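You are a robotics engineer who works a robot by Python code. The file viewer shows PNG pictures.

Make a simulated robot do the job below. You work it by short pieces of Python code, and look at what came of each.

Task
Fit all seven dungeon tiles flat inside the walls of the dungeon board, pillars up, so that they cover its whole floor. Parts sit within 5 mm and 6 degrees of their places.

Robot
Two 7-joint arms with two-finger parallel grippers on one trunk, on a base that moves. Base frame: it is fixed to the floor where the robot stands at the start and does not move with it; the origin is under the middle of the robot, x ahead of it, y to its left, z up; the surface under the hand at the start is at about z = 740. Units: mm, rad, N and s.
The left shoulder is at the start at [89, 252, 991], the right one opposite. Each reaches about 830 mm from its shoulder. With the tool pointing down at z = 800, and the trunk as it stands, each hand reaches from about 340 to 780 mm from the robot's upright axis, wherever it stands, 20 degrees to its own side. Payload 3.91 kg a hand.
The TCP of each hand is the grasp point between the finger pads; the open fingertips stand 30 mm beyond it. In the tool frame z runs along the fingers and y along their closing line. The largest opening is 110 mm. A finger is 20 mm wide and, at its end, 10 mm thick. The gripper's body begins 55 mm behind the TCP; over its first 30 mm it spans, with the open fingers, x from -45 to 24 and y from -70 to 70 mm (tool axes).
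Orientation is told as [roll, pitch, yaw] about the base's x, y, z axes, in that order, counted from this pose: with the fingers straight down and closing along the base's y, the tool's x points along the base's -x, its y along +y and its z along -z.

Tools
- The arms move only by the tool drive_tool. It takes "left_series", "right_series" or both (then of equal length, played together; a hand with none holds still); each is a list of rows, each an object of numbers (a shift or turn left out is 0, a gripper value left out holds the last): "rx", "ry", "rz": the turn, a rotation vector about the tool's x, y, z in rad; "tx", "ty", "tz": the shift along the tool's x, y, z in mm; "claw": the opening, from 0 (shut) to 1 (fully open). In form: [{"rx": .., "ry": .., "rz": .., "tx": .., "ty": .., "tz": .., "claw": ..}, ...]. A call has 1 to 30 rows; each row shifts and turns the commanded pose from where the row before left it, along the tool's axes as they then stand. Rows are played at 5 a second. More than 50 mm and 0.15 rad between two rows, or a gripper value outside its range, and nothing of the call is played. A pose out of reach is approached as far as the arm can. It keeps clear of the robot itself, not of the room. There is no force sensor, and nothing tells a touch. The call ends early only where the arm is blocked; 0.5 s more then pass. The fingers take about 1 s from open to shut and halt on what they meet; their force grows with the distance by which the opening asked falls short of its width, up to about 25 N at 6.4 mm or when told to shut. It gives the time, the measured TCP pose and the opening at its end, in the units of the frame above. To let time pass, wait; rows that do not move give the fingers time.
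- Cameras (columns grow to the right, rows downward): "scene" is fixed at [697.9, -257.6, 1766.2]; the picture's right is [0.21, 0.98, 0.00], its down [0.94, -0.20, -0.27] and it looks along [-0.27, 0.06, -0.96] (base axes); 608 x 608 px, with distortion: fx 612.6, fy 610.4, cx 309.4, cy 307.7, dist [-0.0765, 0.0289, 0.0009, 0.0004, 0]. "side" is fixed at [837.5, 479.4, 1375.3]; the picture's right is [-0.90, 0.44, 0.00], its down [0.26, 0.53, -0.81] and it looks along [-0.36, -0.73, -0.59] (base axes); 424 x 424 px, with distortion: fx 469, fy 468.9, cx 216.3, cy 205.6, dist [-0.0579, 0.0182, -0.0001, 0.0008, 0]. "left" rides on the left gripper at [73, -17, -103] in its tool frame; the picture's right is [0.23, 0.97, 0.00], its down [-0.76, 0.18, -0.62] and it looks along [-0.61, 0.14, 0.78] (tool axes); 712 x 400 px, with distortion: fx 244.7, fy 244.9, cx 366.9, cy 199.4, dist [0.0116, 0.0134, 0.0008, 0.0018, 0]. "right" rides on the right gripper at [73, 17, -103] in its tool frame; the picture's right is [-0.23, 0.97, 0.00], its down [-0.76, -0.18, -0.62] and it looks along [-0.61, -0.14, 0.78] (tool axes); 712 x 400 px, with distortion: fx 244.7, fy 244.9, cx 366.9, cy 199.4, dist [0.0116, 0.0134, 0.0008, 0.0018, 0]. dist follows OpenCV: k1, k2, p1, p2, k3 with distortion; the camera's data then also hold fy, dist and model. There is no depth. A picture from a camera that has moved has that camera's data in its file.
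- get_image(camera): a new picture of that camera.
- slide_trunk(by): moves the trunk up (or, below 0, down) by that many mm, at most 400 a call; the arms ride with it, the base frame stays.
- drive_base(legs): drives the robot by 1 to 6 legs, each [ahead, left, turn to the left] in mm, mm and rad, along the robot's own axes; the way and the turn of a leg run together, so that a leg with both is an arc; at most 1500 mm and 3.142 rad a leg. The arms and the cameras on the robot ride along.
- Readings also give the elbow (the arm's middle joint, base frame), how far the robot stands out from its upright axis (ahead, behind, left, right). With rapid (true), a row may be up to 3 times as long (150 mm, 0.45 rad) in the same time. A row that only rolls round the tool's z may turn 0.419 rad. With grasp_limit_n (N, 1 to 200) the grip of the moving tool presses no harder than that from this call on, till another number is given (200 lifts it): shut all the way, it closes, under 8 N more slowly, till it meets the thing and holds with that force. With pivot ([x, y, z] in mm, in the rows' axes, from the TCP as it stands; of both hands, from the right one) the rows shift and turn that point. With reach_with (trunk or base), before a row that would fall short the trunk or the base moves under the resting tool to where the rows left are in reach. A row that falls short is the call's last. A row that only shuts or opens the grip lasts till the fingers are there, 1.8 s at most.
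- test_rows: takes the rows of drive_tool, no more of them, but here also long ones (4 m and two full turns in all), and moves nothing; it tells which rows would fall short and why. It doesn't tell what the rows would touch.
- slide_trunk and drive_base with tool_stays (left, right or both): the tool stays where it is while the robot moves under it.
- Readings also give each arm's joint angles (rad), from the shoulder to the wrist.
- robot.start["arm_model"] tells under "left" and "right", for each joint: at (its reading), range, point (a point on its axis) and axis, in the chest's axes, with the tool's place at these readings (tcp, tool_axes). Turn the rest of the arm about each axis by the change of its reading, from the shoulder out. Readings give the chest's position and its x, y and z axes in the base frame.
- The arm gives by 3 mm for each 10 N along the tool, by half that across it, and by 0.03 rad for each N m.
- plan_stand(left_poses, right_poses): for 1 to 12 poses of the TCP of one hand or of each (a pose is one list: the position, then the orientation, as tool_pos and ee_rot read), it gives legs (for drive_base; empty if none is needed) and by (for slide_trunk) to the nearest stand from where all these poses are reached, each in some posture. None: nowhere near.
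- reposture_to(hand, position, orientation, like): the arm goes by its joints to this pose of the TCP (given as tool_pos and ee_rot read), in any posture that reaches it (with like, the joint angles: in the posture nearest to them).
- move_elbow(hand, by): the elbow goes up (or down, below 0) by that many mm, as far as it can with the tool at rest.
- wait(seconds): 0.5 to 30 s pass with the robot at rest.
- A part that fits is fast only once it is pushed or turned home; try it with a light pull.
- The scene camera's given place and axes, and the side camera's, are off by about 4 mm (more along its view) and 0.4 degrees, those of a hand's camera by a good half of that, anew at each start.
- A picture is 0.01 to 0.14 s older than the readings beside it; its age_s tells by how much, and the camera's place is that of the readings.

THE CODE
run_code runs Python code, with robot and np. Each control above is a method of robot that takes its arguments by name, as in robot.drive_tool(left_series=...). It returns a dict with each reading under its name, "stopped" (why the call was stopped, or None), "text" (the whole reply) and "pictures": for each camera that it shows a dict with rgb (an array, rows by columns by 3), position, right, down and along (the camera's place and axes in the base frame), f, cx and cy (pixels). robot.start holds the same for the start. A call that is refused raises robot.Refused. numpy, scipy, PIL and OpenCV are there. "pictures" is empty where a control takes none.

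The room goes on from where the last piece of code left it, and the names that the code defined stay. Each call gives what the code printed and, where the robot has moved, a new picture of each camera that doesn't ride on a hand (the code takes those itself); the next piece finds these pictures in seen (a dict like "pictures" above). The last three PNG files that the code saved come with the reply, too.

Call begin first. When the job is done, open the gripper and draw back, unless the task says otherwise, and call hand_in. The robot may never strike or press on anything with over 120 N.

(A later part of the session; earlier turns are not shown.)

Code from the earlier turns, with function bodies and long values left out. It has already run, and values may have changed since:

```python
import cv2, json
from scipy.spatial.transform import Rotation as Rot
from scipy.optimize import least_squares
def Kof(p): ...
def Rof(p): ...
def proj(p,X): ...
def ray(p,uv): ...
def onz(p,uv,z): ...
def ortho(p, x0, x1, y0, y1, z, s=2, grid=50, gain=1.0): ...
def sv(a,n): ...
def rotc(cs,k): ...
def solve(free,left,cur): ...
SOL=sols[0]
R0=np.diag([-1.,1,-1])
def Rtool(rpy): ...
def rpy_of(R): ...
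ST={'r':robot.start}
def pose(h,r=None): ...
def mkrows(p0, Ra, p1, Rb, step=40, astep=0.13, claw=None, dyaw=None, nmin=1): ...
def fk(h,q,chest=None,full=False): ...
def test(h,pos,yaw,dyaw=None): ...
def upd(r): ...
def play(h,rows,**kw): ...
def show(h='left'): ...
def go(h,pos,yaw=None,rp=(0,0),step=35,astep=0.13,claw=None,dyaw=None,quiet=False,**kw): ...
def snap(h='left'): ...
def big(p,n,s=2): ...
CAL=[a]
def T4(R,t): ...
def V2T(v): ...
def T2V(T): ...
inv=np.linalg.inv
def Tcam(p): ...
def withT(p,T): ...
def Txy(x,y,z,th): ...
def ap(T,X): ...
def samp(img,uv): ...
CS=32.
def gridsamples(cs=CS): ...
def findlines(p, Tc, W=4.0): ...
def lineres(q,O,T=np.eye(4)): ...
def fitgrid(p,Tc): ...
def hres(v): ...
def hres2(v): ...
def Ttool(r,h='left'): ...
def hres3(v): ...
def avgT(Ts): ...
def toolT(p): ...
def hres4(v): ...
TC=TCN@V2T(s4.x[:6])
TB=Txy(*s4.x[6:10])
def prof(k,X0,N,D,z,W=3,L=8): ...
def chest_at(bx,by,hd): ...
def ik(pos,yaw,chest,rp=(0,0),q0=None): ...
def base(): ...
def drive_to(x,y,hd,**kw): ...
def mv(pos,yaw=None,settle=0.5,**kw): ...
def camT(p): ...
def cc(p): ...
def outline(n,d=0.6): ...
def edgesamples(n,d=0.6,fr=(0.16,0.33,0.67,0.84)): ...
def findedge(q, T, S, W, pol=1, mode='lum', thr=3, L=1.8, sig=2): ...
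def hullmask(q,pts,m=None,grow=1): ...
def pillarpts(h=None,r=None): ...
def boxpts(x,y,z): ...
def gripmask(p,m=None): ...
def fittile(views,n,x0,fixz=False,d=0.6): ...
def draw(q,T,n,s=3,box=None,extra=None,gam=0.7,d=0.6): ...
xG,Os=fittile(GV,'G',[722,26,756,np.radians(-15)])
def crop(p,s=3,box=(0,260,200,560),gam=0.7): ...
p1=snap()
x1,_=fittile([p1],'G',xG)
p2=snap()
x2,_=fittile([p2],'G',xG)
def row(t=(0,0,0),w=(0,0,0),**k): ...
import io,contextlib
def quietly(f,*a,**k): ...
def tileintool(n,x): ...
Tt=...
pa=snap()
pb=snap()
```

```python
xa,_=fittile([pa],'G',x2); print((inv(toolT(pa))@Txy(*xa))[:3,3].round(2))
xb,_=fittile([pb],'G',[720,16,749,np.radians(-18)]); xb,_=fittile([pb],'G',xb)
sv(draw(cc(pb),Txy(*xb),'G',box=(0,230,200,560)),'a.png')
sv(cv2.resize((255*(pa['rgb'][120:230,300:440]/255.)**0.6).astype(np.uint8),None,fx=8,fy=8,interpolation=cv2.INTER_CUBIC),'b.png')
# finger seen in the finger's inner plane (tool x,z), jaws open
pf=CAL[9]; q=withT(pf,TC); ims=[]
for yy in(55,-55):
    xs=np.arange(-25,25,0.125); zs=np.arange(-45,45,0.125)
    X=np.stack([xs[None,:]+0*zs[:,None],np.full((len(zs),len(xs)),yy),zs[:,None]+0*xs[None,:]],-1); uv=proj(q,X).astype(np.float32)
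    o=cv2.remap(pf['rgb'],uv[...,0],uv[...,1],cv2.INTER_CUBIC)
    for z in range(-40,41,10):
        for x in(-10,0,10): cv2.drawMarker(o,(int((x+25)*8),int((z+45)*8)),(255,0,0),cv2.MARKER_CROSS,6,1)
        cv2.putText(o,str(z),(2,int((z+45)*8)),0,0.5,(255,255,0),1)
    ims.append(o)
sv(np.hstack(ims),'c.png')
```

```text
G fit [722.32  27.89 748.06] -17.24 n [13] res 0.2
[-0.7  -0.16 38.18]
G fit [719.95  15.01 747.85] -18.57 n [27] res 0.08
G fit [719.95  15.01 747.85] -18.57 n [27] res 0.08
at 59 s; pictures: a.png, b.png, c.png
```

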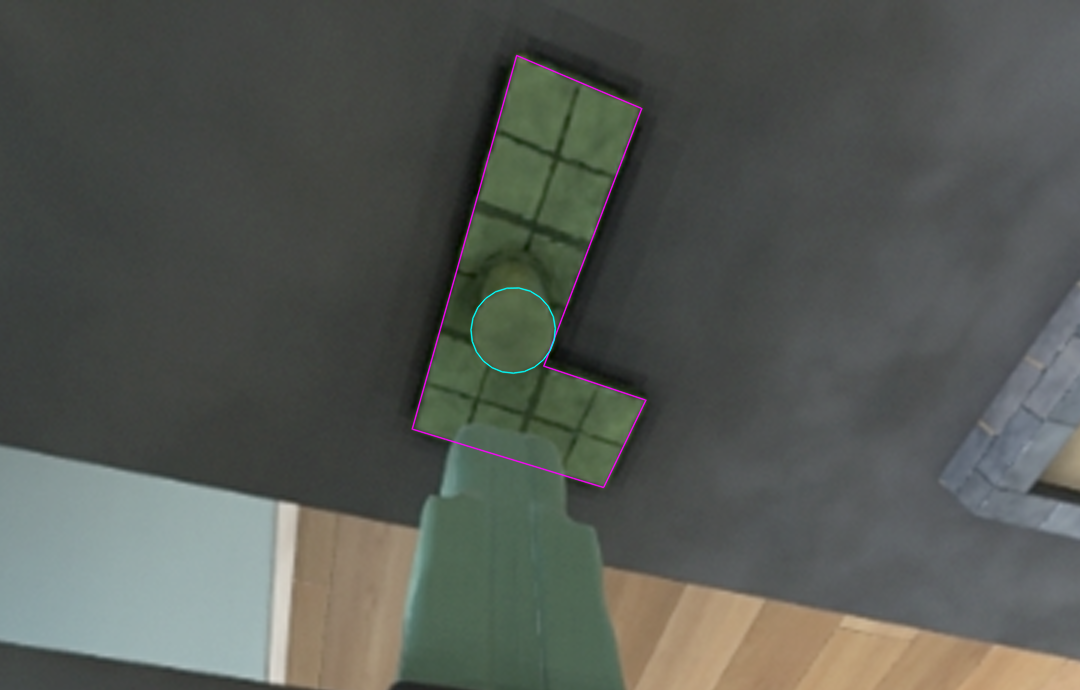

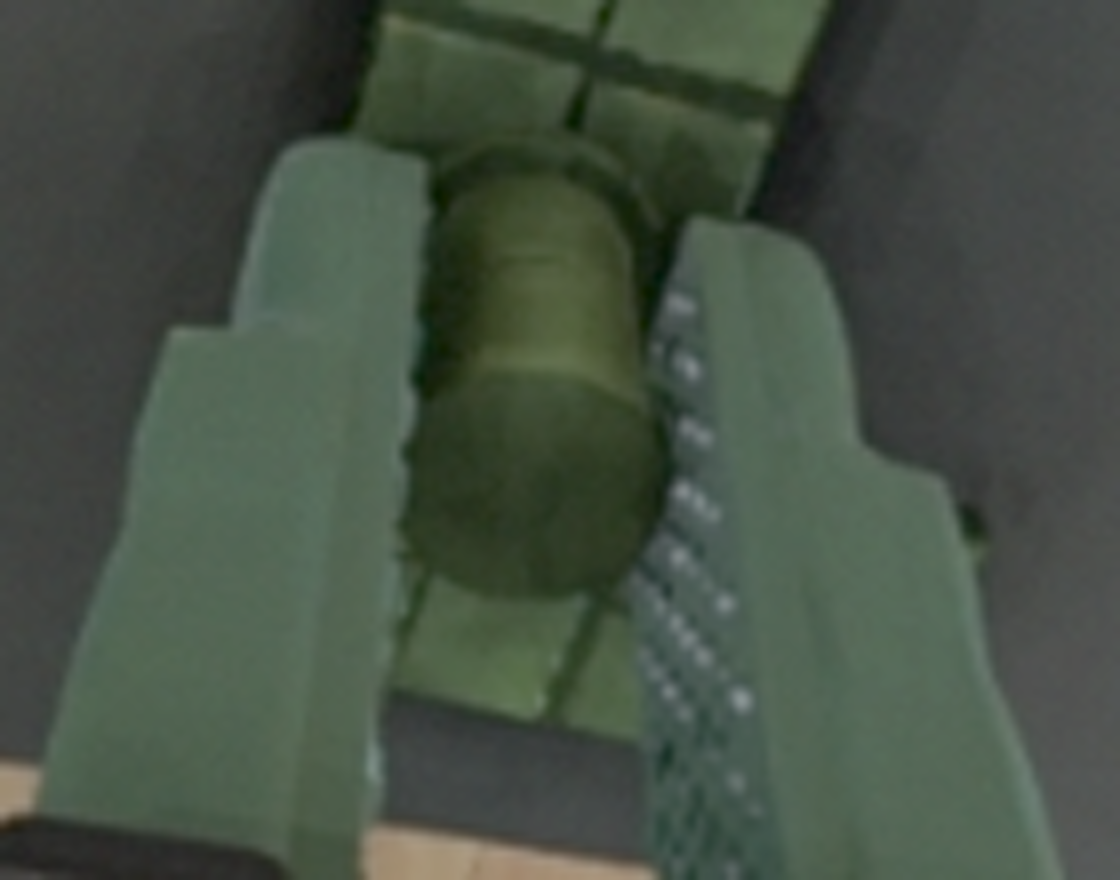

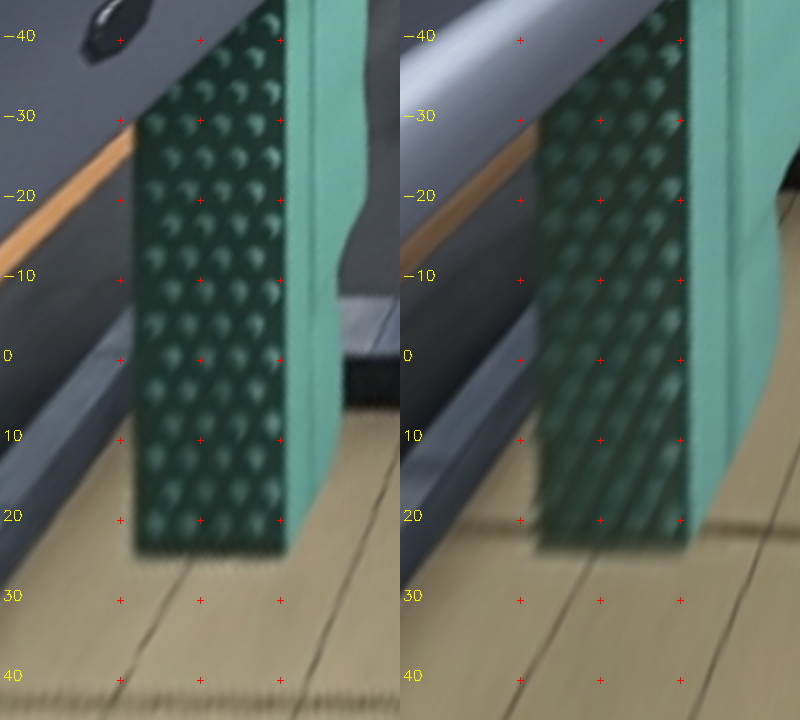

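```python
def claw(v,wait=0.5,**k):
    upd(robot.drive_tool(left_series=[{'claw':float(v)}],**k)); 
    if wait: upd(robot.wait(seconds=wait))
    return ST['r']['left_width']
claw(0.3,grasp_limit_n=200)
xG=xb.copy(); xG[2]=748.6
mv([xG[0],xG[1],815],1.34,step=15)
Tt,p,x_=tileintool('G',xG); print(Tt[:3,3].round(2))
d=Tt[:3,3]-[0,0,34]; play('left',[row(d/4)]*4); upd(robot.wait(seconds=0.6))
Tt,p,x_=tileintool('G',xG); print(Tt[:3,3].round(2)); show()
print(claw(0.0,1.0)); seq=[snap()]
print(claw(0.0,1.5)); seq.append(snap())
for i in range(2):
    play('left',[row((0,0,-2))]); upd(robot.wait(seconds=0.8)); seq.append(snap()); show()
sv(np.vstack([np.hstack([crop(p,box=(20,230,270,480)) for p in seq[i:i+2]]) for i in(0,2)]),'a.png')
```

```text
left [720.5, 12.9, 817.3] [6.000e-02 1.700e-01 7.678e+01] w 33.2 q [2.243, 0.796, -1.59, 1.262, -1.545, 1.588, -0.892] t 61.6
[-2.46  0.91 68.63]
[-0.24 -0.1  31.32]
left [719.1, 16.2, 779.8] [6.000e-02 1.700e-01 7.678e+01] w 33.2 q [2.18, 0.801, -1.599, 1.267, -1.569, 1.522, -0.892] t 63.5
19.3
19.3
left [719.6, 14.4, 782.2] [ 0.11  0.17 76.78] w 19.2 q [2.182, 0.799, -1.597, 1.267, -1.569, 1.525, -0.89] t 68.1
left [718.3, 14.6, 784.8] [ 0.11  0.17 76.89] w 19.2 q [2.185, 0.801, -1.595, 1.267, -1.567, 1.531, -0.89] t 69.5
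at 70 s; pictures: scene, side, a.png
```

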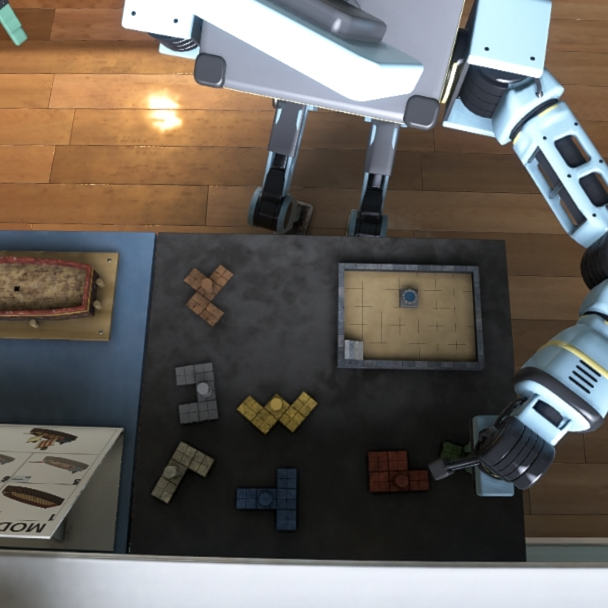

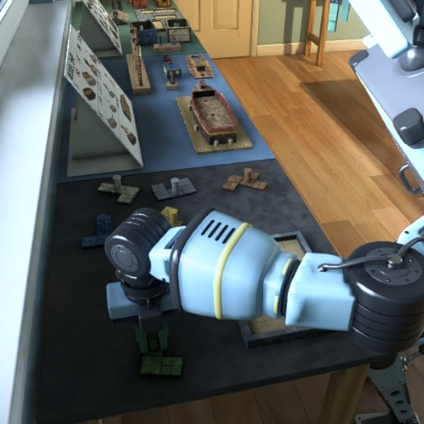

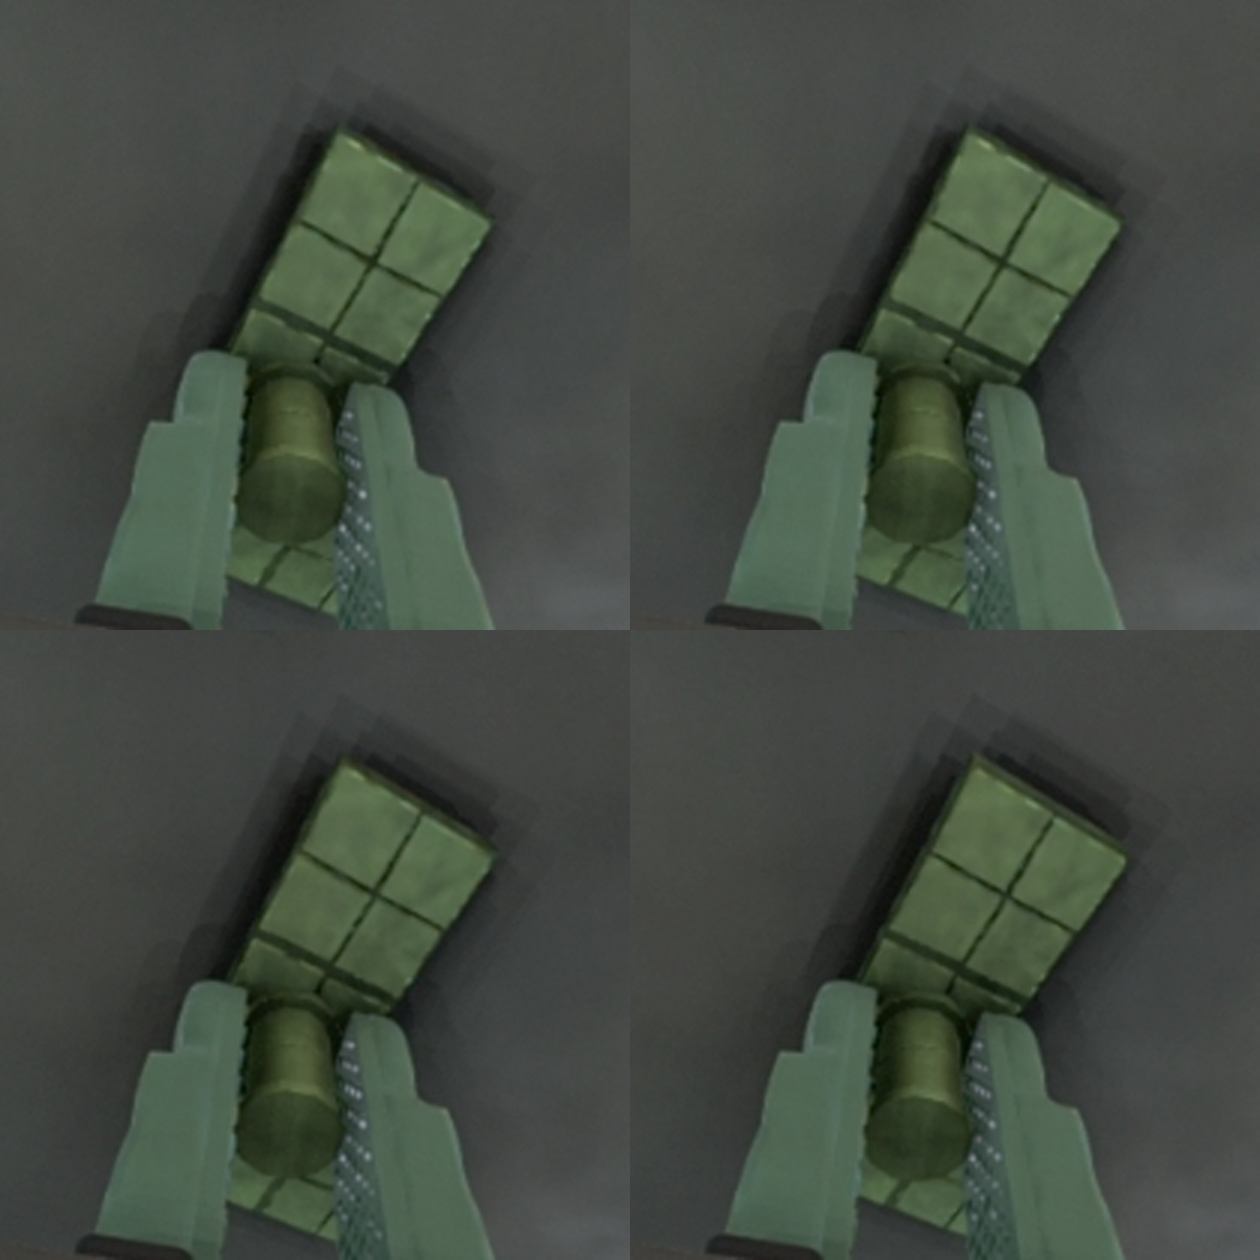

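```python
def fithand(p,n,Th,Ws=(5,2.5,1.5),mode='lum',pol=1,prior=0.02,verbose=True):
    # Th: tile -> tool
    q=withT(p,TC); S=edgesamples(n,fr=(0.1,0.2,0.3,0.4,0.6,0.7,0.8,0.9)); T0=Th.copy()
    for W in Ws:
        q['mask']=hullmask(q,ap(Th,pillarpts()),gripmask(p))>0
        O=findedge(q,Th,S,W,pol=pol,mode=mode,L=1.2)
        s=least_squares(lambda v:np.r_[lineres(q,O,Th@V2T(v)),T2V(inv(T0)@Th@V2T(v))[3:5]*57*prior],np.zeros(6),loss='soft_l1',f_scale=0.3,x_scale=[1,1,1,.02,.02,.02]); Th=Th@V2T(s.x)
    if verbose: print('in hand',Th[:3,3].round(2),np.degrees(Rot.from_matrix(R0@Th[:3,:3]).as_euler('xyz')).round(2),'n',len(O),'res',np.median(abs(s.fun)).round(2))
    return Th
Th=Tt@Txy(0,0,0,np.radians(-13))
for i in range(2):
    play('left',[row((0,0,-3))]); upd(robot.wait(seconds=1.5)); seq.append(snap()); show()
ims=[]
for p in seq:
    Th=fithand(p,'G',Th); ims.append(draw(withT(p,TC),Th,'G',box=(20,230,290,460)))
sv(np.vstack([np.hstack(ims[:3]),np.hstack(ims[3:6])]),'a.png')
```

```text
left [719.7, 14.8, 786.7] [6.000e-02 1.700e-01 7.672e+01] w 19.2 q [2.189, 0.801, -1.595, 1.267, -1.567, 1.534, -0.892] t 71.6
left [719.7, 14.3, 790.1] [6.000e-02 1.700e-01 7.672e+01] w 19.0 q [2.194, 0.801, -1.592, 1.267, -1.566, 1.541, -0.892] t 73.6
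in hand [-0.25  0.21 32.11] [   0.4     1.6  -104.37] n 29 res 0.1
in hand [-0.38  0.36 32.69] [   0.6     2.5  -104.32] n 29 res 0.09
in hand [-0.15  0.18 31.97] [  -0.94   -0.35 -105.21] n 28 res 0.12
in hand [ 0.05  0.17 31.46] [  -3.01   -1.94 -105.2 ] n 28 res 0.1
in hand [-3.00e-02  4.60e-01  3.24e+01] [  -4.86   -0.94 -105.08] n 28 res 0.1
in hand [ 0.44  0.16 31.44] [  -8.69   -3.5  -105.03] n 26 res 0.11
at 74 s; pictures: scene, side, a.png
```

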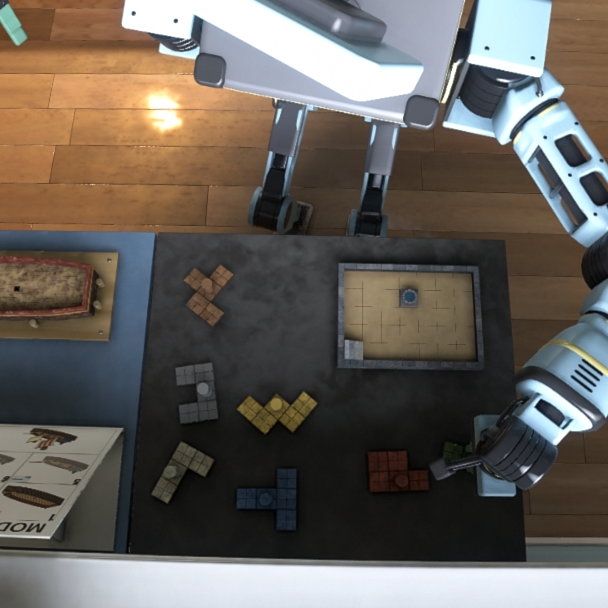

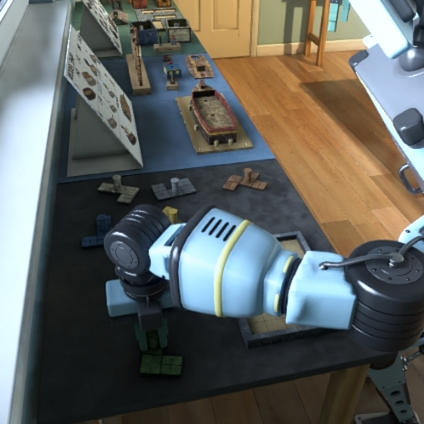

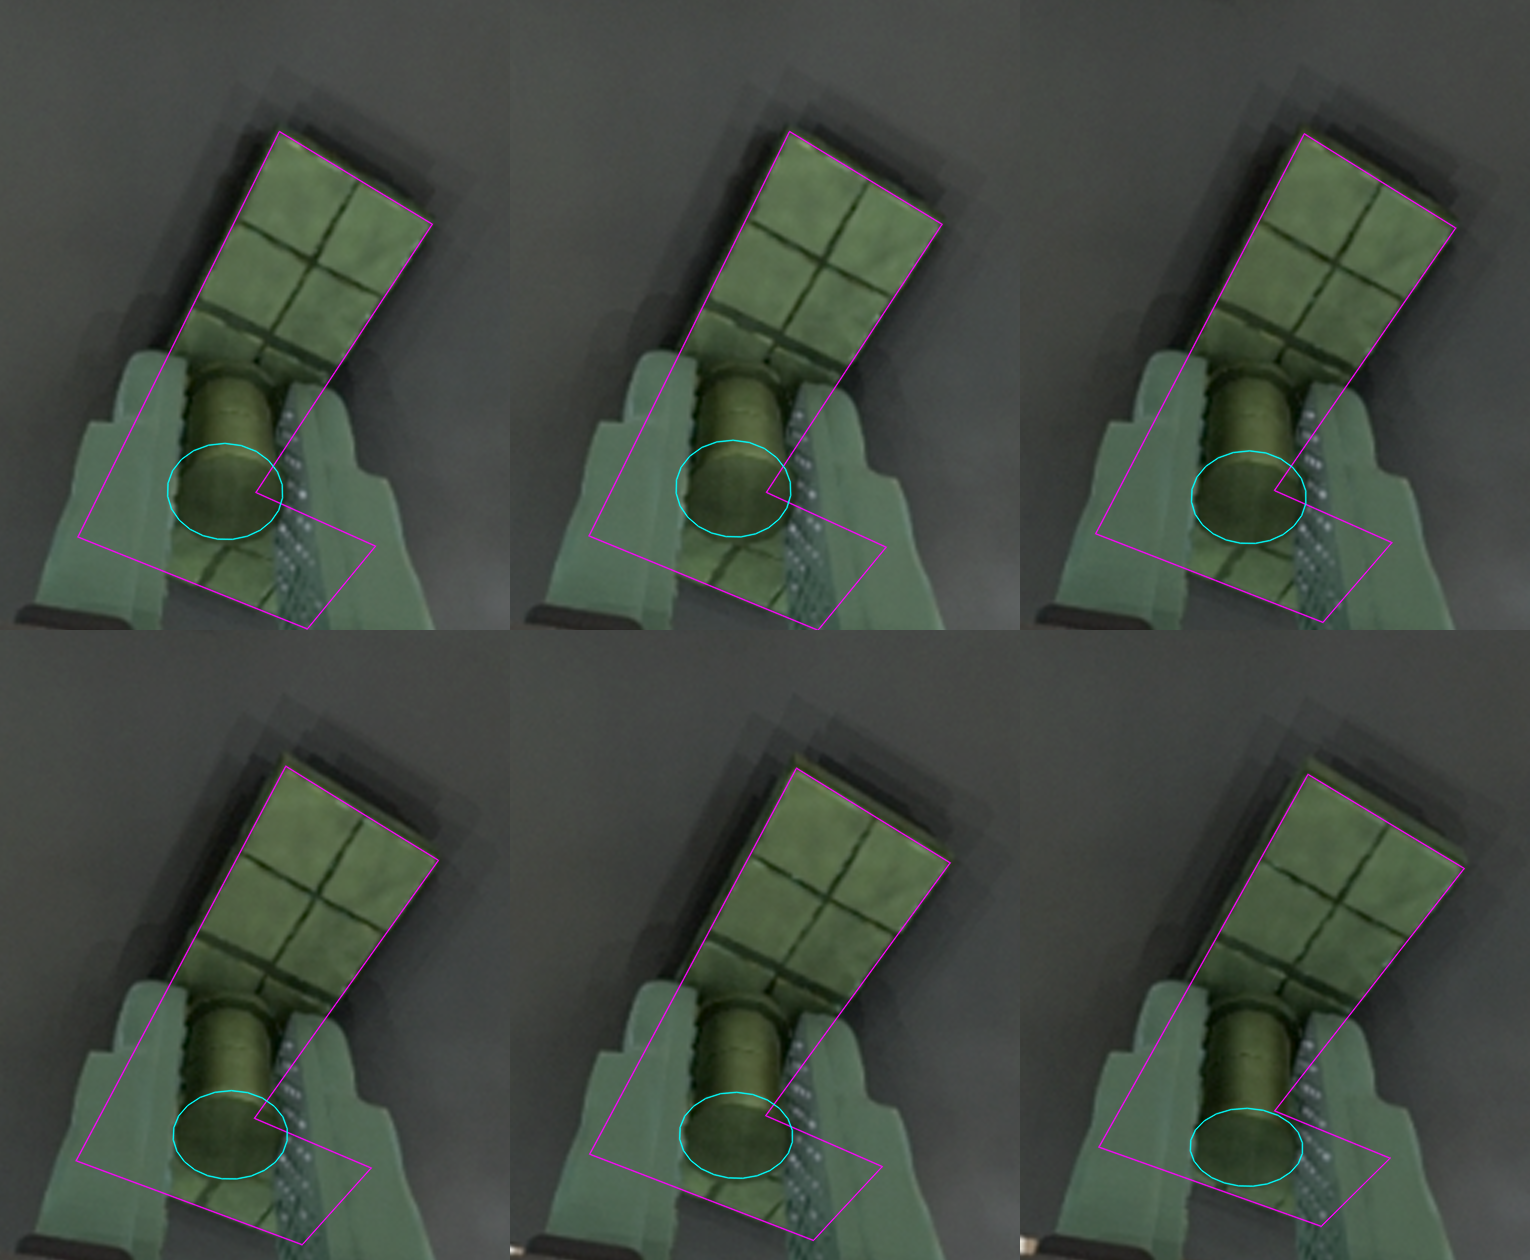

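```python
play('left',[row((0,0,2.5))]*3+[row((0,0,2.0))]); upd(robot.wait(seconds=0.6)); show()
claw(0.3)
play('left',[row((0,0,-6))]); upd(robot.wait(seconds=0.6))
xG=np.array([719,15,748.6,np.radians(-28)])
Tt,p,xG=tileintool('G',xG); Tt,p,xG=tileintool('G',xG); print(Tt[:3,3].round(2),xG)
ims=[draw(cc(p),Txy(*xG),'G',box=(20,230,290,460))]
for zt in (37,42,48,54):
    d=Tt[:3,3]-[0,0,zt]; play('left',[row(d)]); upd(robot.wait(seconds=0.6))
    Tt,p,xG=tileintool('G',xG); y0=np.degrees(xG[3])
    w=claw(0.0,1.0); T2,p,xG=tileintool('G',xG)
    print('before',Tt[:3,3].round(1),round(y0,1),'after',T2[:3,3].round(1),round(np.degrees(xG[3]),1),'width',w)
    ims.append(draw(cc(p),Txy(*xG),'G',box=(20,230,290,460)))
    claw(0.3); Tt,p,xG=tileintool('G',xG)
ims.append(draw(cc(p),Txy(*xG),'G',box=(20,230,290,460)))
sv(np.vstack([np.hstack(ims[:3]),np.hstack(ims[3:6])]),'a.png')
```

```text
left [720.3, 14.6, 784.1] [ 2.300e-01 -6.000e-02  7.672e+01] w 17.5 q [2.183, 0.799, -1.595, 1.264, -1.571, 1.532, -0.892] t 75.3
[-1.72  0.11 38.26] [ 7.19754232e+02  1.72025714e+01  7.48700445e+02 -4.87193595e-01]
before [ 0.4 -0.1 37.3] -28.2 after [ 0.3  0.1 37.4] -28.1 width 17.6
before [ 0.5 -0.1 42.6] -28.1 after [ 0.5 -0.1 42.9] -28.3 width 17.2
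before [-0.6 -0.3 48.1] -28.0 after [-0.7  0.2 48.1] -28.3 width 17.4
before [ 0.2 -0.8 53.7] -28.3 after [ 0.1  0.1 54.2] -28.8 width 17.6
at 93 s; pictures: scene, side, a.png
```

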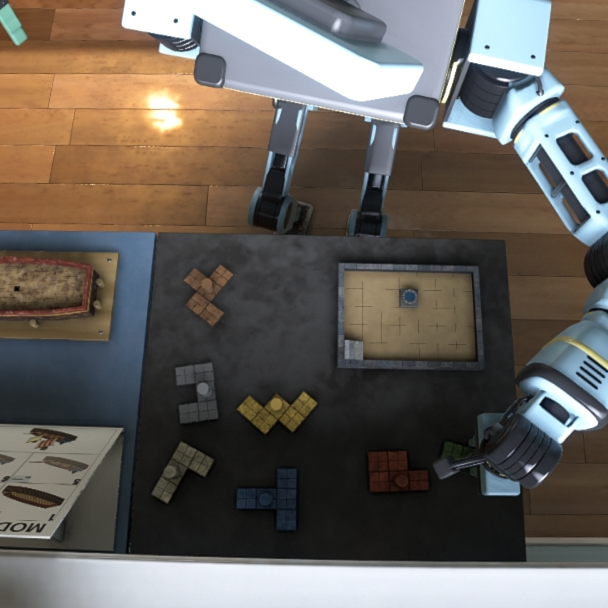

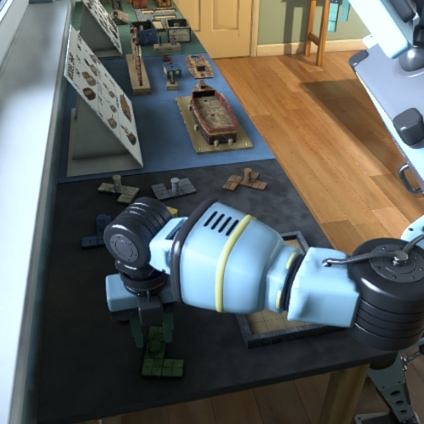

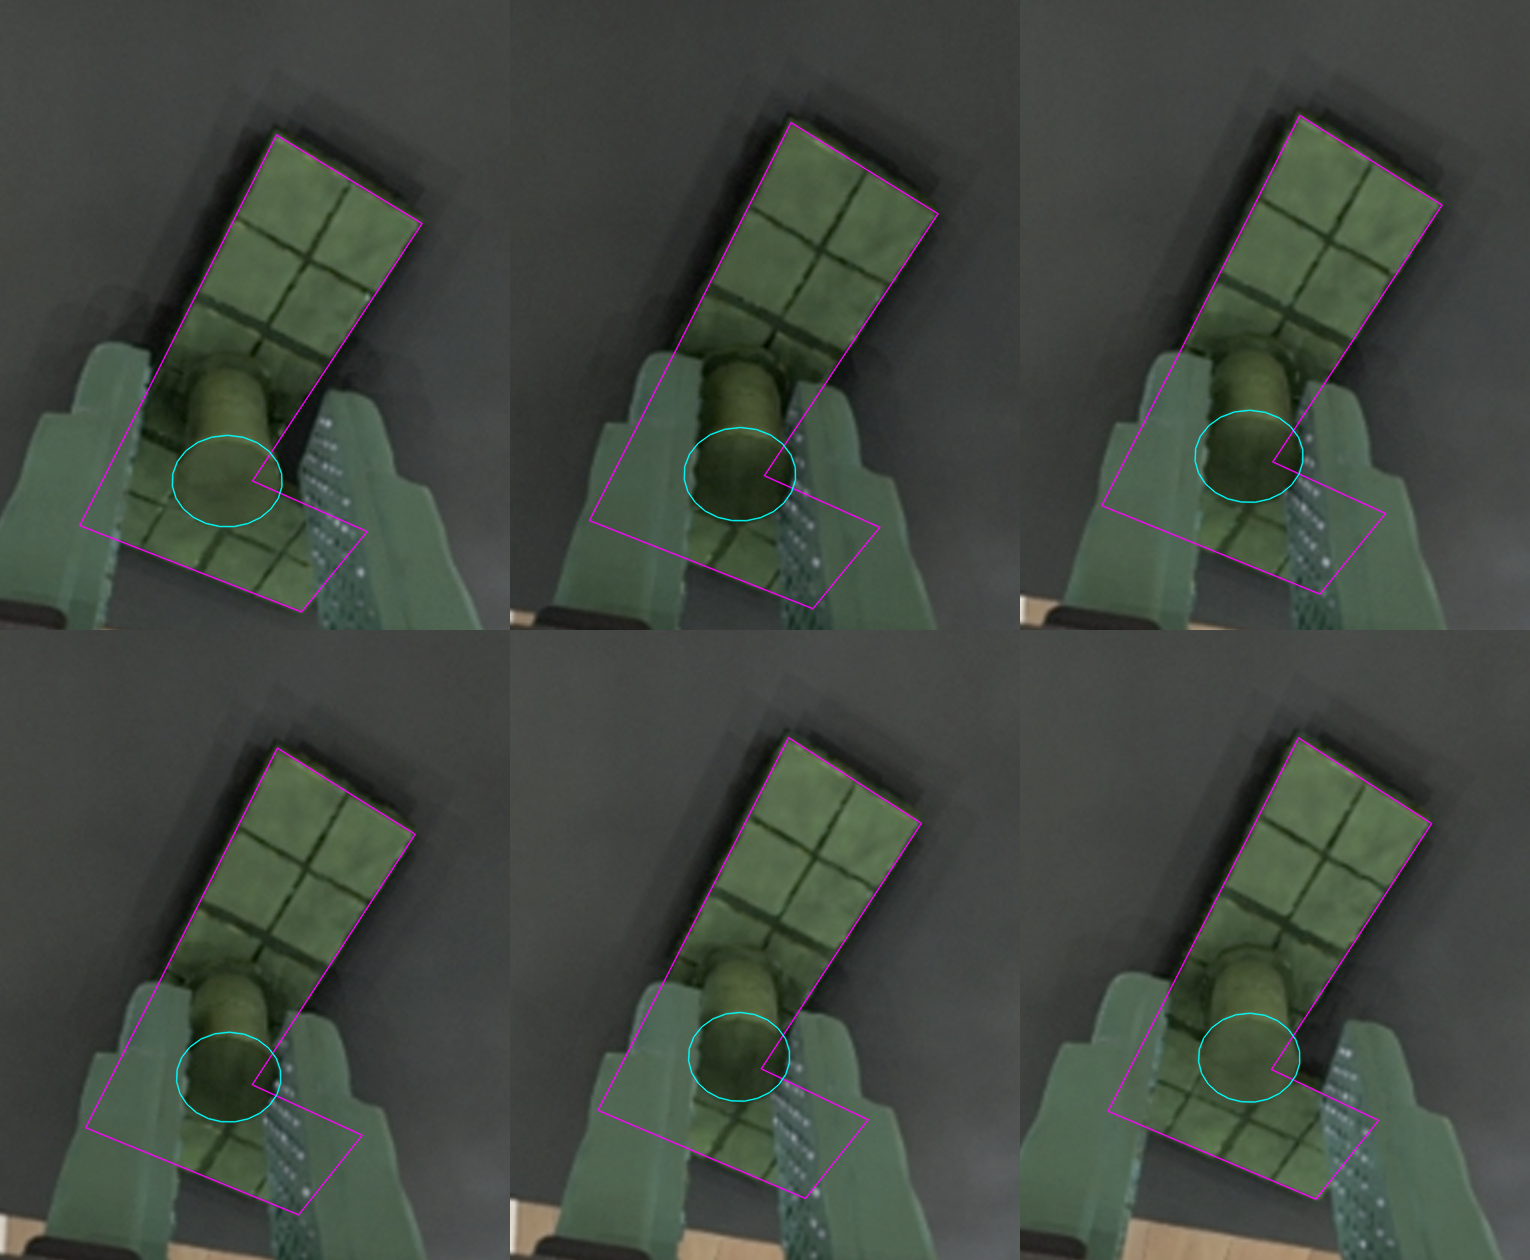

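```python
d=Tt[:3,3]-[0,0,38]; play('left',[row(d/2)]*2); upd(robot.wait(seconds=0.6))
Tt,p,xG=tileintool('G',xG); print(Tt[:3,3].round(1))
print(claw(0.0,1.0)); Th=Tt.copy(); ims=[]
for dz in(0,3,3,3,3,0):
    if dz: play('left',[row((0,0,-dz))])
    upd(robot.wait(seconds=1.0 if dz else 2)); p=snap(); print(p['r']['left_tool_pos'],p['r']['left_width'],end=' ')
    Th=fithand(p,'G',Th); ims.append(draw(withT(p,TC),Th,'G',box=(20,230,290,460)))
sv(np.vstack([np.hstack(ims[:3]),np.hstack(ims[3:6])]),'a.png')
```

```text
[-1.   0.4 38. ]
17.4
[720.0, 15.5, 787.2] 17.4 in hand [-1.42  0.37 40.18] [   1.01    2.07 -105.14] n 29 res 0.07
[719.1, 16.9, 789.3] 17.4 in hand [-1.39  0.36 40.09] [   0.94    2.05 -105.12] n 29 res 0.1
[719.3, 16.9, 792.0] 17.4 in hand [-1.31  0.28 39.64] [   0.93    0.96 -105.19] n 29 res 0.08
[719.7, 16.6, 795.0] 17.4 in hand [-1.23  0.19 39.25] [   0.83    0.3  -105.21] n 29 res 0.1
[720.0, 17.6, 796.5] 17.4 in hand [-1.31  0.29 39.58] [   1.      0.73 -105.2 ] n 30 res 0.09
[720.0, 17.6, 796.4] 17.4 in hand [-1.24  0.24 39.24] [ 9.100e-01  1.000e-01 -1.052e+02] n 29 res 0.11
at 107 s; pictures: scene, side, a.png
```

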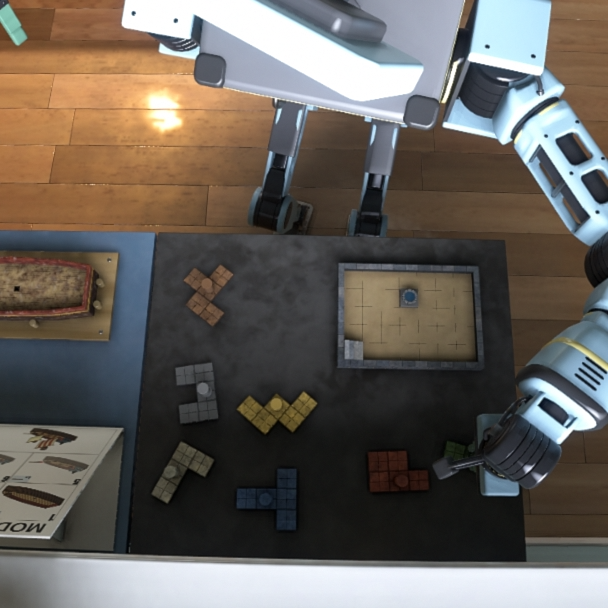

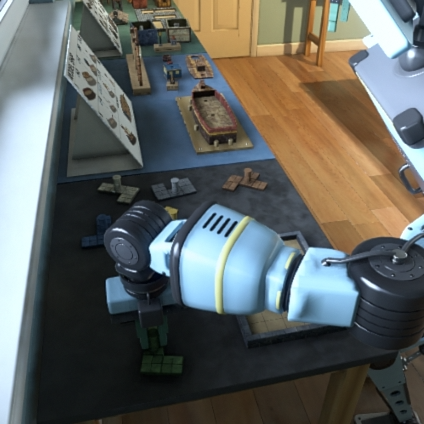

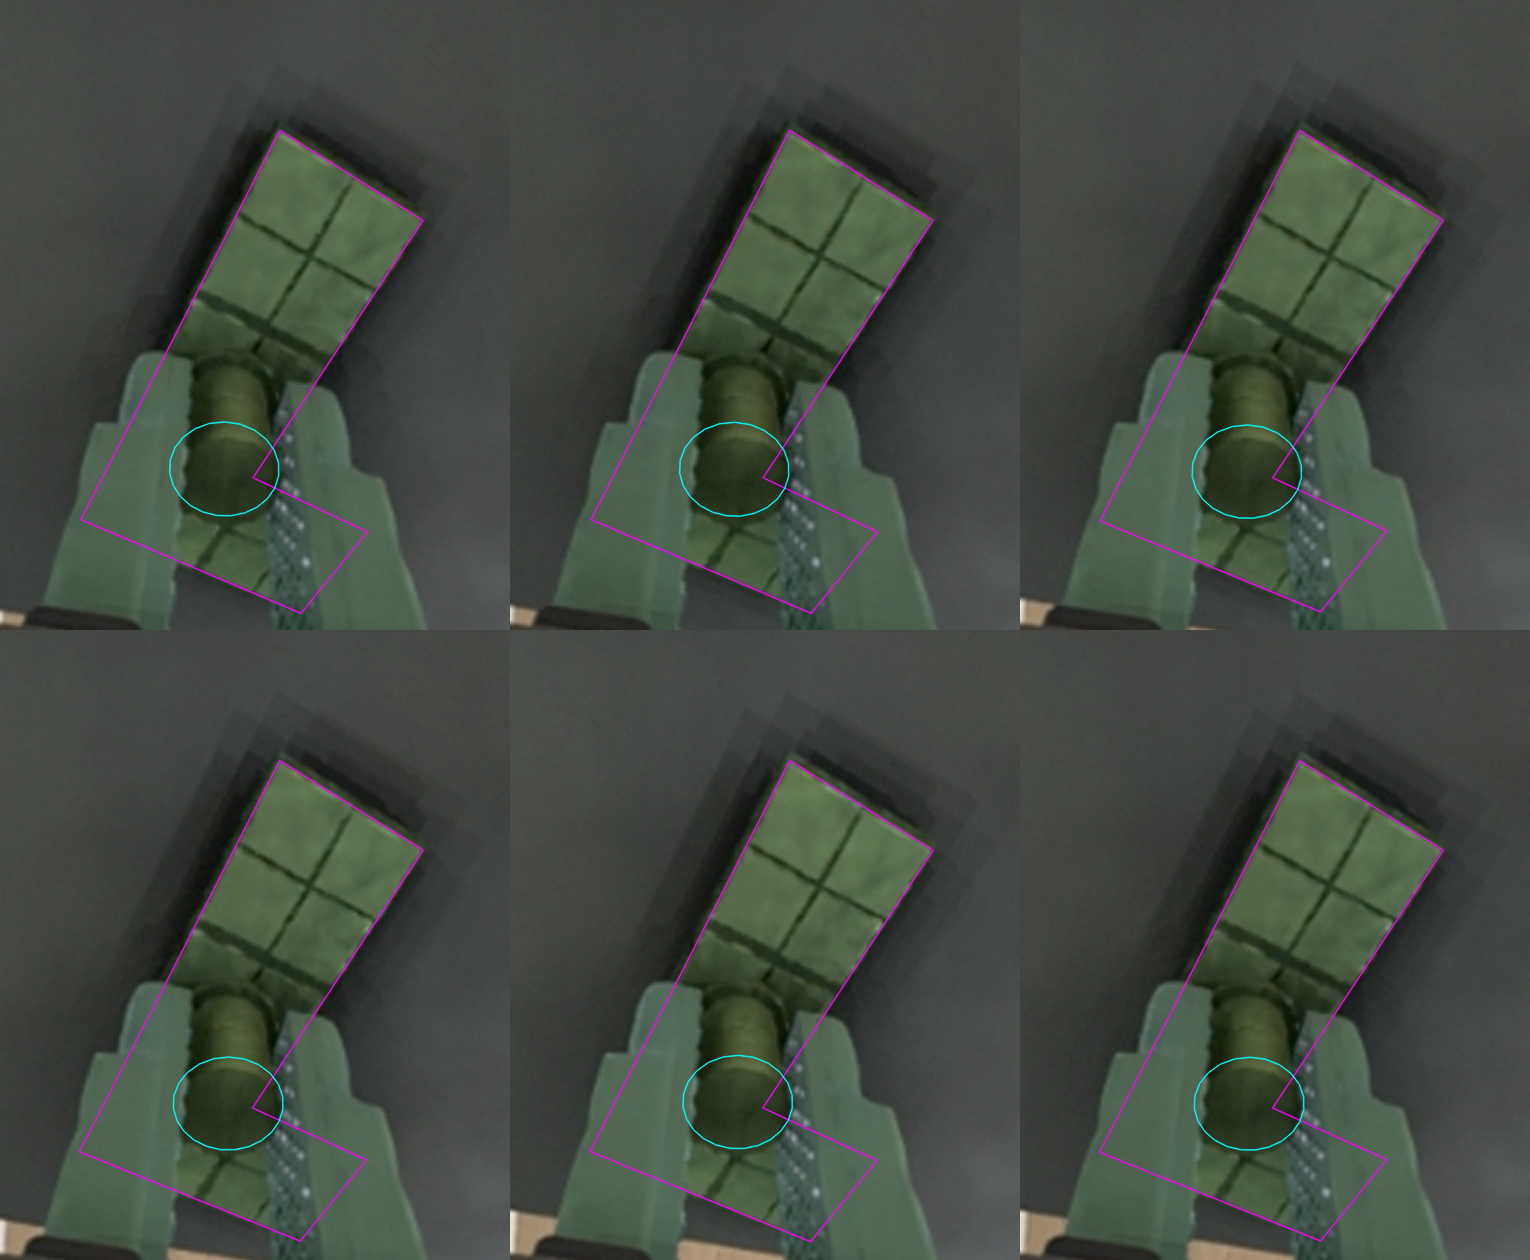

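```python
def fithand(p,n,Th,Tp=None,Ws=(3,1.5),mode='lum',pol=1,st=0.3,sz=0.4,verbose=True,ret=False):
    # Th: tile -> tool ; Tp: prior for tilt (sigma st deg) and depth (sigma sz mm); pixel sigma 0.25
    q=withT(p,TC); S=edgesamples(n,fr=(0.1,0.2,0.3,0.4,0.6,0.7,0.8,0.9)); Tp=Th.copy() if Tp is None else Tp
    gm=gripmask(p)
    for W in Ws:
        q['mask']=hullmask(q,ap(Th,pillarpts()),gm.copy())>0
        O=findedge(q,Th,S,W,pol=pol,mode=mode,L=1.2)
        def f(v):
            T=Th@V2T(v); return np.r_[lineres(q,O,T),(T[:2,2]-Tp[:2,2])*57.3/st*0.25,(T[2,3]-Tp[2,3])/sz*0.25]
        s=least_squares(f,np.zeros(6),loss='soft_l1',f_scale=0.3,x_scale=[1,1,1,.02,.02,.02]); Th=Th@V2T(s.x)
    if verbose: print('in hand',Th[:3,3].round(2),np.degrees(Rot.from_matrix(R0@Th[:3,:3]).as_euler('xyz')).round(2),'n',len(O),'res',np.median(abs(s.fun)).round(2))
    return (Th,O) if ret else Th
np.set_printoptions(suppress=True,linewidth=160)
Th=fithand(p,'G',Tt,Tt); ThG=Th.copy(); pref=p
def Ttarget(n,z=0,dx=0,dy=0):
    o,k=SOL[n]; return Txy((o[0]-2)*CS+dx,(o[1]-3)*CS+dy,z,k*np.pi/2)
def held():
    w=ST['r']['left_width']
    if not 15<w<19: raise RuntimeError('grip width %.1f'%w)
mv([720,16,832],step=6); held(); p=snap(); fithand(p,'G',Th,Tt)
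Tg=TB@Ttarget('G',40)@inv(Th); print(Tg[:3,3],np.degrees(rpy_of(Tg[:3,:3])))
mv([600,12,832],0.7,step=15,astep=0.08); held(); p=snap(); fithand(p,'G',Th,Tt)
mv(Tg[:3,3],rpy_of(Tg[:3,:3])[2],step=15,astep=0.08); held(); p=snap(); fithand(p,'G',Th,Tt,mode='rgb')
Tc,O,res=fitgrid(p,inv(TB)@camT(p)); print(len(O),np.median(abs(res)))
E=inv(Ttarget('G'))@Tc@inv(TC)@Th; print('err',T2V(E)[:3].round(2),np.degrees(T2V(E)[3:]).round(2))
sv(draw(withT(p,TC),Th,'G',box=(0,260,130,600)),'a.png')
```

```text
in hand [-1.11  0.14 38.66] [   0.52   -0.3  -105.13] n 29 res 0.16
left [719.3, 15.7, 836.1] [ 0.11  0.06 76.72] w 17.4 q [2.272, 0.799, -1.587, 1.262, -1.532, 1.621, -0.894] t 108.5
in hand [-1.28  0.34 40.05] [   0.05   -0.27 -105.  ] n 28 res 0.1
[472.00444065   8.95015507 830.84238583] [0.42147114 0.42756345 1.63083492]
left [601.5, 9.8, 829.1] [ 0.17 -0.06 40.62] w 17.4 q [2.274, 0.981, -1.58, 1.822, -1.52, 1.611, -1.145] t 111.2
in hand [-1.82 -0.12 39.43] [   0.58   -0.19 -105.34] n 29 res 0.2
left [471.1, 9.9, 832.2] [0.06 0.   1.6 ] w 17.4 q [2.265, 1.054, -1.545, 2.288, -1.494, 1.613, -1.435] t 113.9
in hand [ 1.02 -0.93 34.81] [  -0.86   -0.15 -105.32] n 29 res 0.23
79 0.025206182186535045
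err [-0.1  -0.26 40.56] [ 0.49 -0.29 -0.09]
at 114 s; pictures: scene, side, a.png
```

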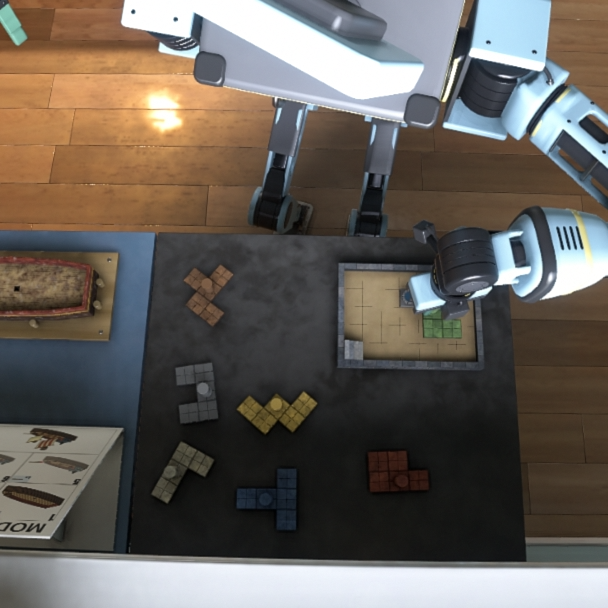

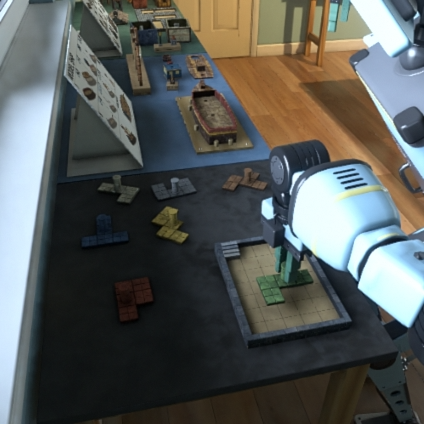

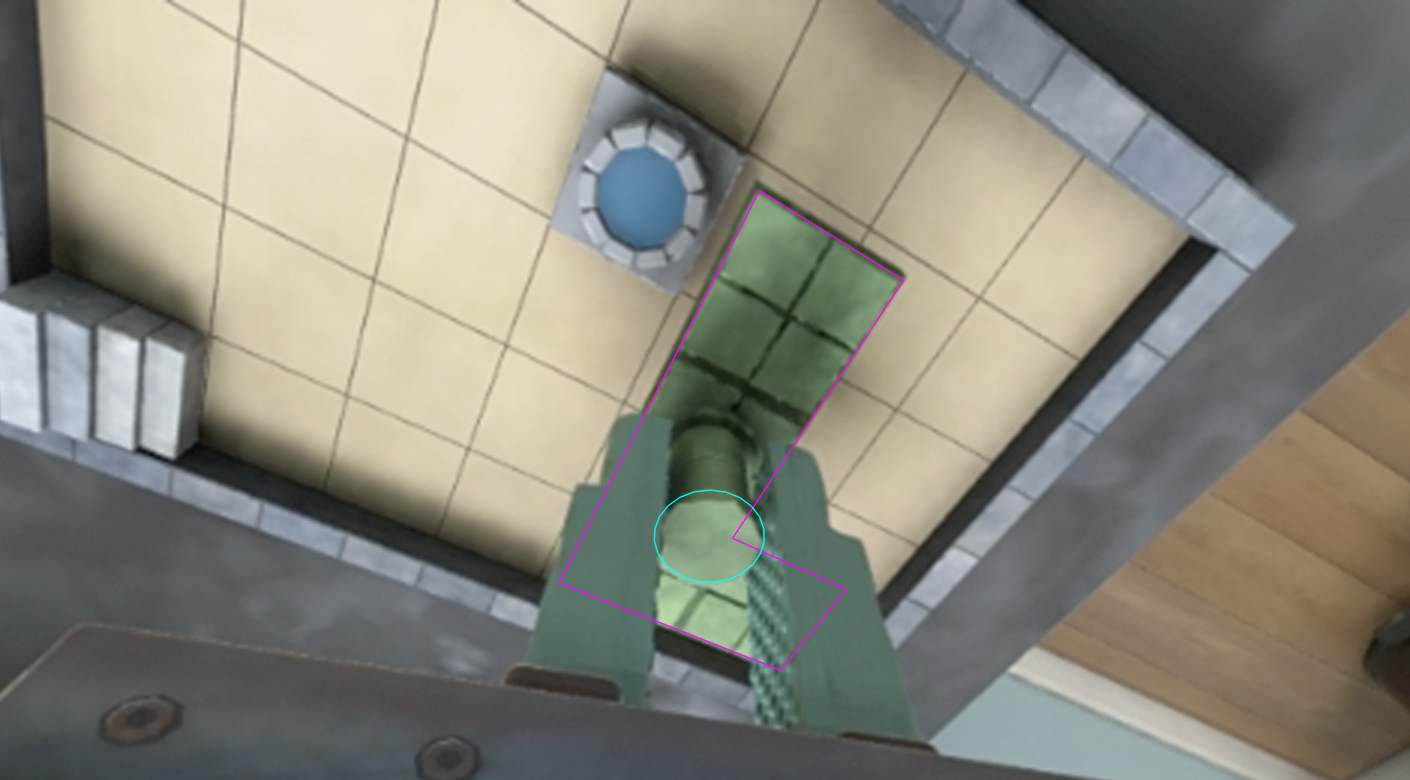

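```python
def toolB(p=None):
    p=p or snap(); Tc,O,res=fitgrid(p,inv(TB)@camT(p)); return Tc@inv(TC),p
def dT(A,B): v=T2V(inv(A)@B); return np.r_[v[:3],np.degrees(v[3:])].round(2)
A0,p=toolB(); cum=np.zeros(3)
for d in [(0.3,0,0)]*5+[(0,0.3,0)]*5+[(0,0,1)]*4+[(0,0,0)]*2:
    play('left',[row(d)]); upd(robot.wait(seconds=0.5)); cum+=d
    A,p=toolB(); print(cum.round(1),dT(A0,A),p['r']['left_joint angles'],p['r']['chest position'])
for by in(-2,-2,-2,3,3):
    upd(robot.slide_trunk(by=by)); upd(robot.wait(seconds=0.5))
    A,p=toolB(); print('trunk',by,dT(A0,A),p['r']['left_joint angles'],p['r']['chest position'])
```

```text
[0.3 0.  0. ] [ 0.92  0.28  0.18  0.   -0.   -0.02] [2.264, 1.054, -1.545, 2.292, -1.494, 1.613, -1.433] [62.4, -69.9, 1005.1]
[0.6 0.  0. ] [ 0.93  0.26  0.18  0.   -0.01 -0.02] [2.264, 1.054, -1.545, 2.292, -1.494, 1.613, -1.433] [62.4, -69.9, 1005.1]
[0.9 0.  0. ] [ 1.9   0.5   0.38  0.01  0.01 -0.02] [2.264, 1.056, -1.545, 2.295, -1.494, 1.613, -1.429] [62.4, -69.9, 1005.1]
[1.2 0.  0. ] [ 1.89  0.51 -0.48  0.02 -0.02 -0.02] [2.265, 1.056, -1.543, 2.293, -1.492, 1.613, -1.429] [62.4, -69.9, 1005.1]
[1.5 0.  0. ] [ 1.93  0.48 -0.46  0.01 -0.02 -0.02] [2.265, 1.056, -1.543, 2.293, -1.492, 1.613, -1.429] [62.4, -69.9, 1005.1]
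[1.5 0.3 0. ] [ 0.96  0.25 -0.24  0.01 -0.01 -0.02] [2.264, 1.054, -1.543, 2.292, -1.492, 1.613, -1.433] [62.4, -69.9, 1005.1]
[1.5 0.6 0. ] [ 1.95  0.48 -0.06  0.01 -0.01 -0.02] [2.264, 1.056, -1.543, 2.295, -1.492, 1.613, -1.429] [62.4, -69.9, 1005.1]
[1.5 0.9 0. ] [ 1.68  1.56  0.16  0.02 -0.   -0.02] [2.264, 1.059, -1.543, 2.295, -1.494, 1.613, -1.433] [62.4, -69.9, 1005.1]
[1.5 1.2 0. ] [ 1.69  1.45  0.12  0.01 -0.01 -0.01] [2.264, 1.059, -1.543, 2.295, -1.494, 1.613, -1.433] [62.4, -69.9, 1005.1]
[1.5 1.5 0. ] [ 1.7   1.45  0.12  0.01 -0.01 -0.01] [2.264, 1.059, -1.543, 2.295, -1.494, 1.613, -1.433] [62.4, -69.9, 1005.1]
[1.5 1.5 1. ] [ 1.7   1.48  1.35  0.02 -0.   -0.01] [2.26, 1.059, -1.545, 2.295, -1.497, 1.611, -1.433] [62.4, -69.9, 1005.1]
[1.5 1.5 2. ] [ 1.71  1.48  2.56  0.01 -0.01 -0.01] [2.258, 1.059, -1.546, 2.297, -1.499, 1.609, -1.433] [62.4, -69.9, 1005.1]
[1.5 1.5 3. ] [ 1.44  2.55  3.77  0.02  0.   -0.03] [2.255, 1.063, -1.546, 2.297, -1.503, 1.607, -1.435] [62.4, -69.9, 1005.1]
[1.5 1.5 4. ] [ 1.69  1.46  4.96  0.02  0.   -0.01] [2.253, 1.059, -1.548, 2.297, -1.506, 1.606, -1.433] [62.4, -69.9, 1005.1]
[1.5 1.5 4. ] [ 1.67  1.53  4.93  0.02 -0.   -0.02] [2.253, 1.059, -1.548, 2.297, -1.506, 1.606, -1.433] [62.4, -69.9, 1005.1]
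[1.5 1.5 4. ] [ 1.66  1.52  4.94  0.02  0.01 -0.02] [2.253, 1.059, -1.548, 2.297, -1.506, 1.606, -1.433] [62.4, -69.9, 1005.1]
trunk -2 [ 1.21  2.27  6.25  0.32 -0.35  0.1 ] [1.765, 0.984, -0.983, 2.304, -1.614, 1.885, -1.433] [62.5, -70.1, 1003.6]
trunk -2 [ 1.2   2.2   9.12  0.3  -0.37  0.11] [1.634, 0.92, -0.812, 2.306, -1.651, 1.998, -1.436] [64.5, -69.5, 999.8]
trunk -2 [ 1.56  2.31 10.73  0.31 -0.36  0.09] [1.628, 0.922, -0.813, 2.307, -1.656, 1.995, -1.436] [64.5, -69.5, 999.8]
trunk 3 [ 1.52  2.27  7.83  0.33 -0.37  0.1 ] [1.635, 0.92, -0.81, 2.307, -1.648, 2.0, -1.433] [64.5, -69.5, 999.8]
trunk 3 [ 1.55  2.25  5.06  0.32 -0.35  0.1 ] [1.616, 0.911, -0.794, 2.304, -1.656, 2.011, -1.438] [62.4, -69.6, 1003.1]
at 134 s; pictures: scene, side
```

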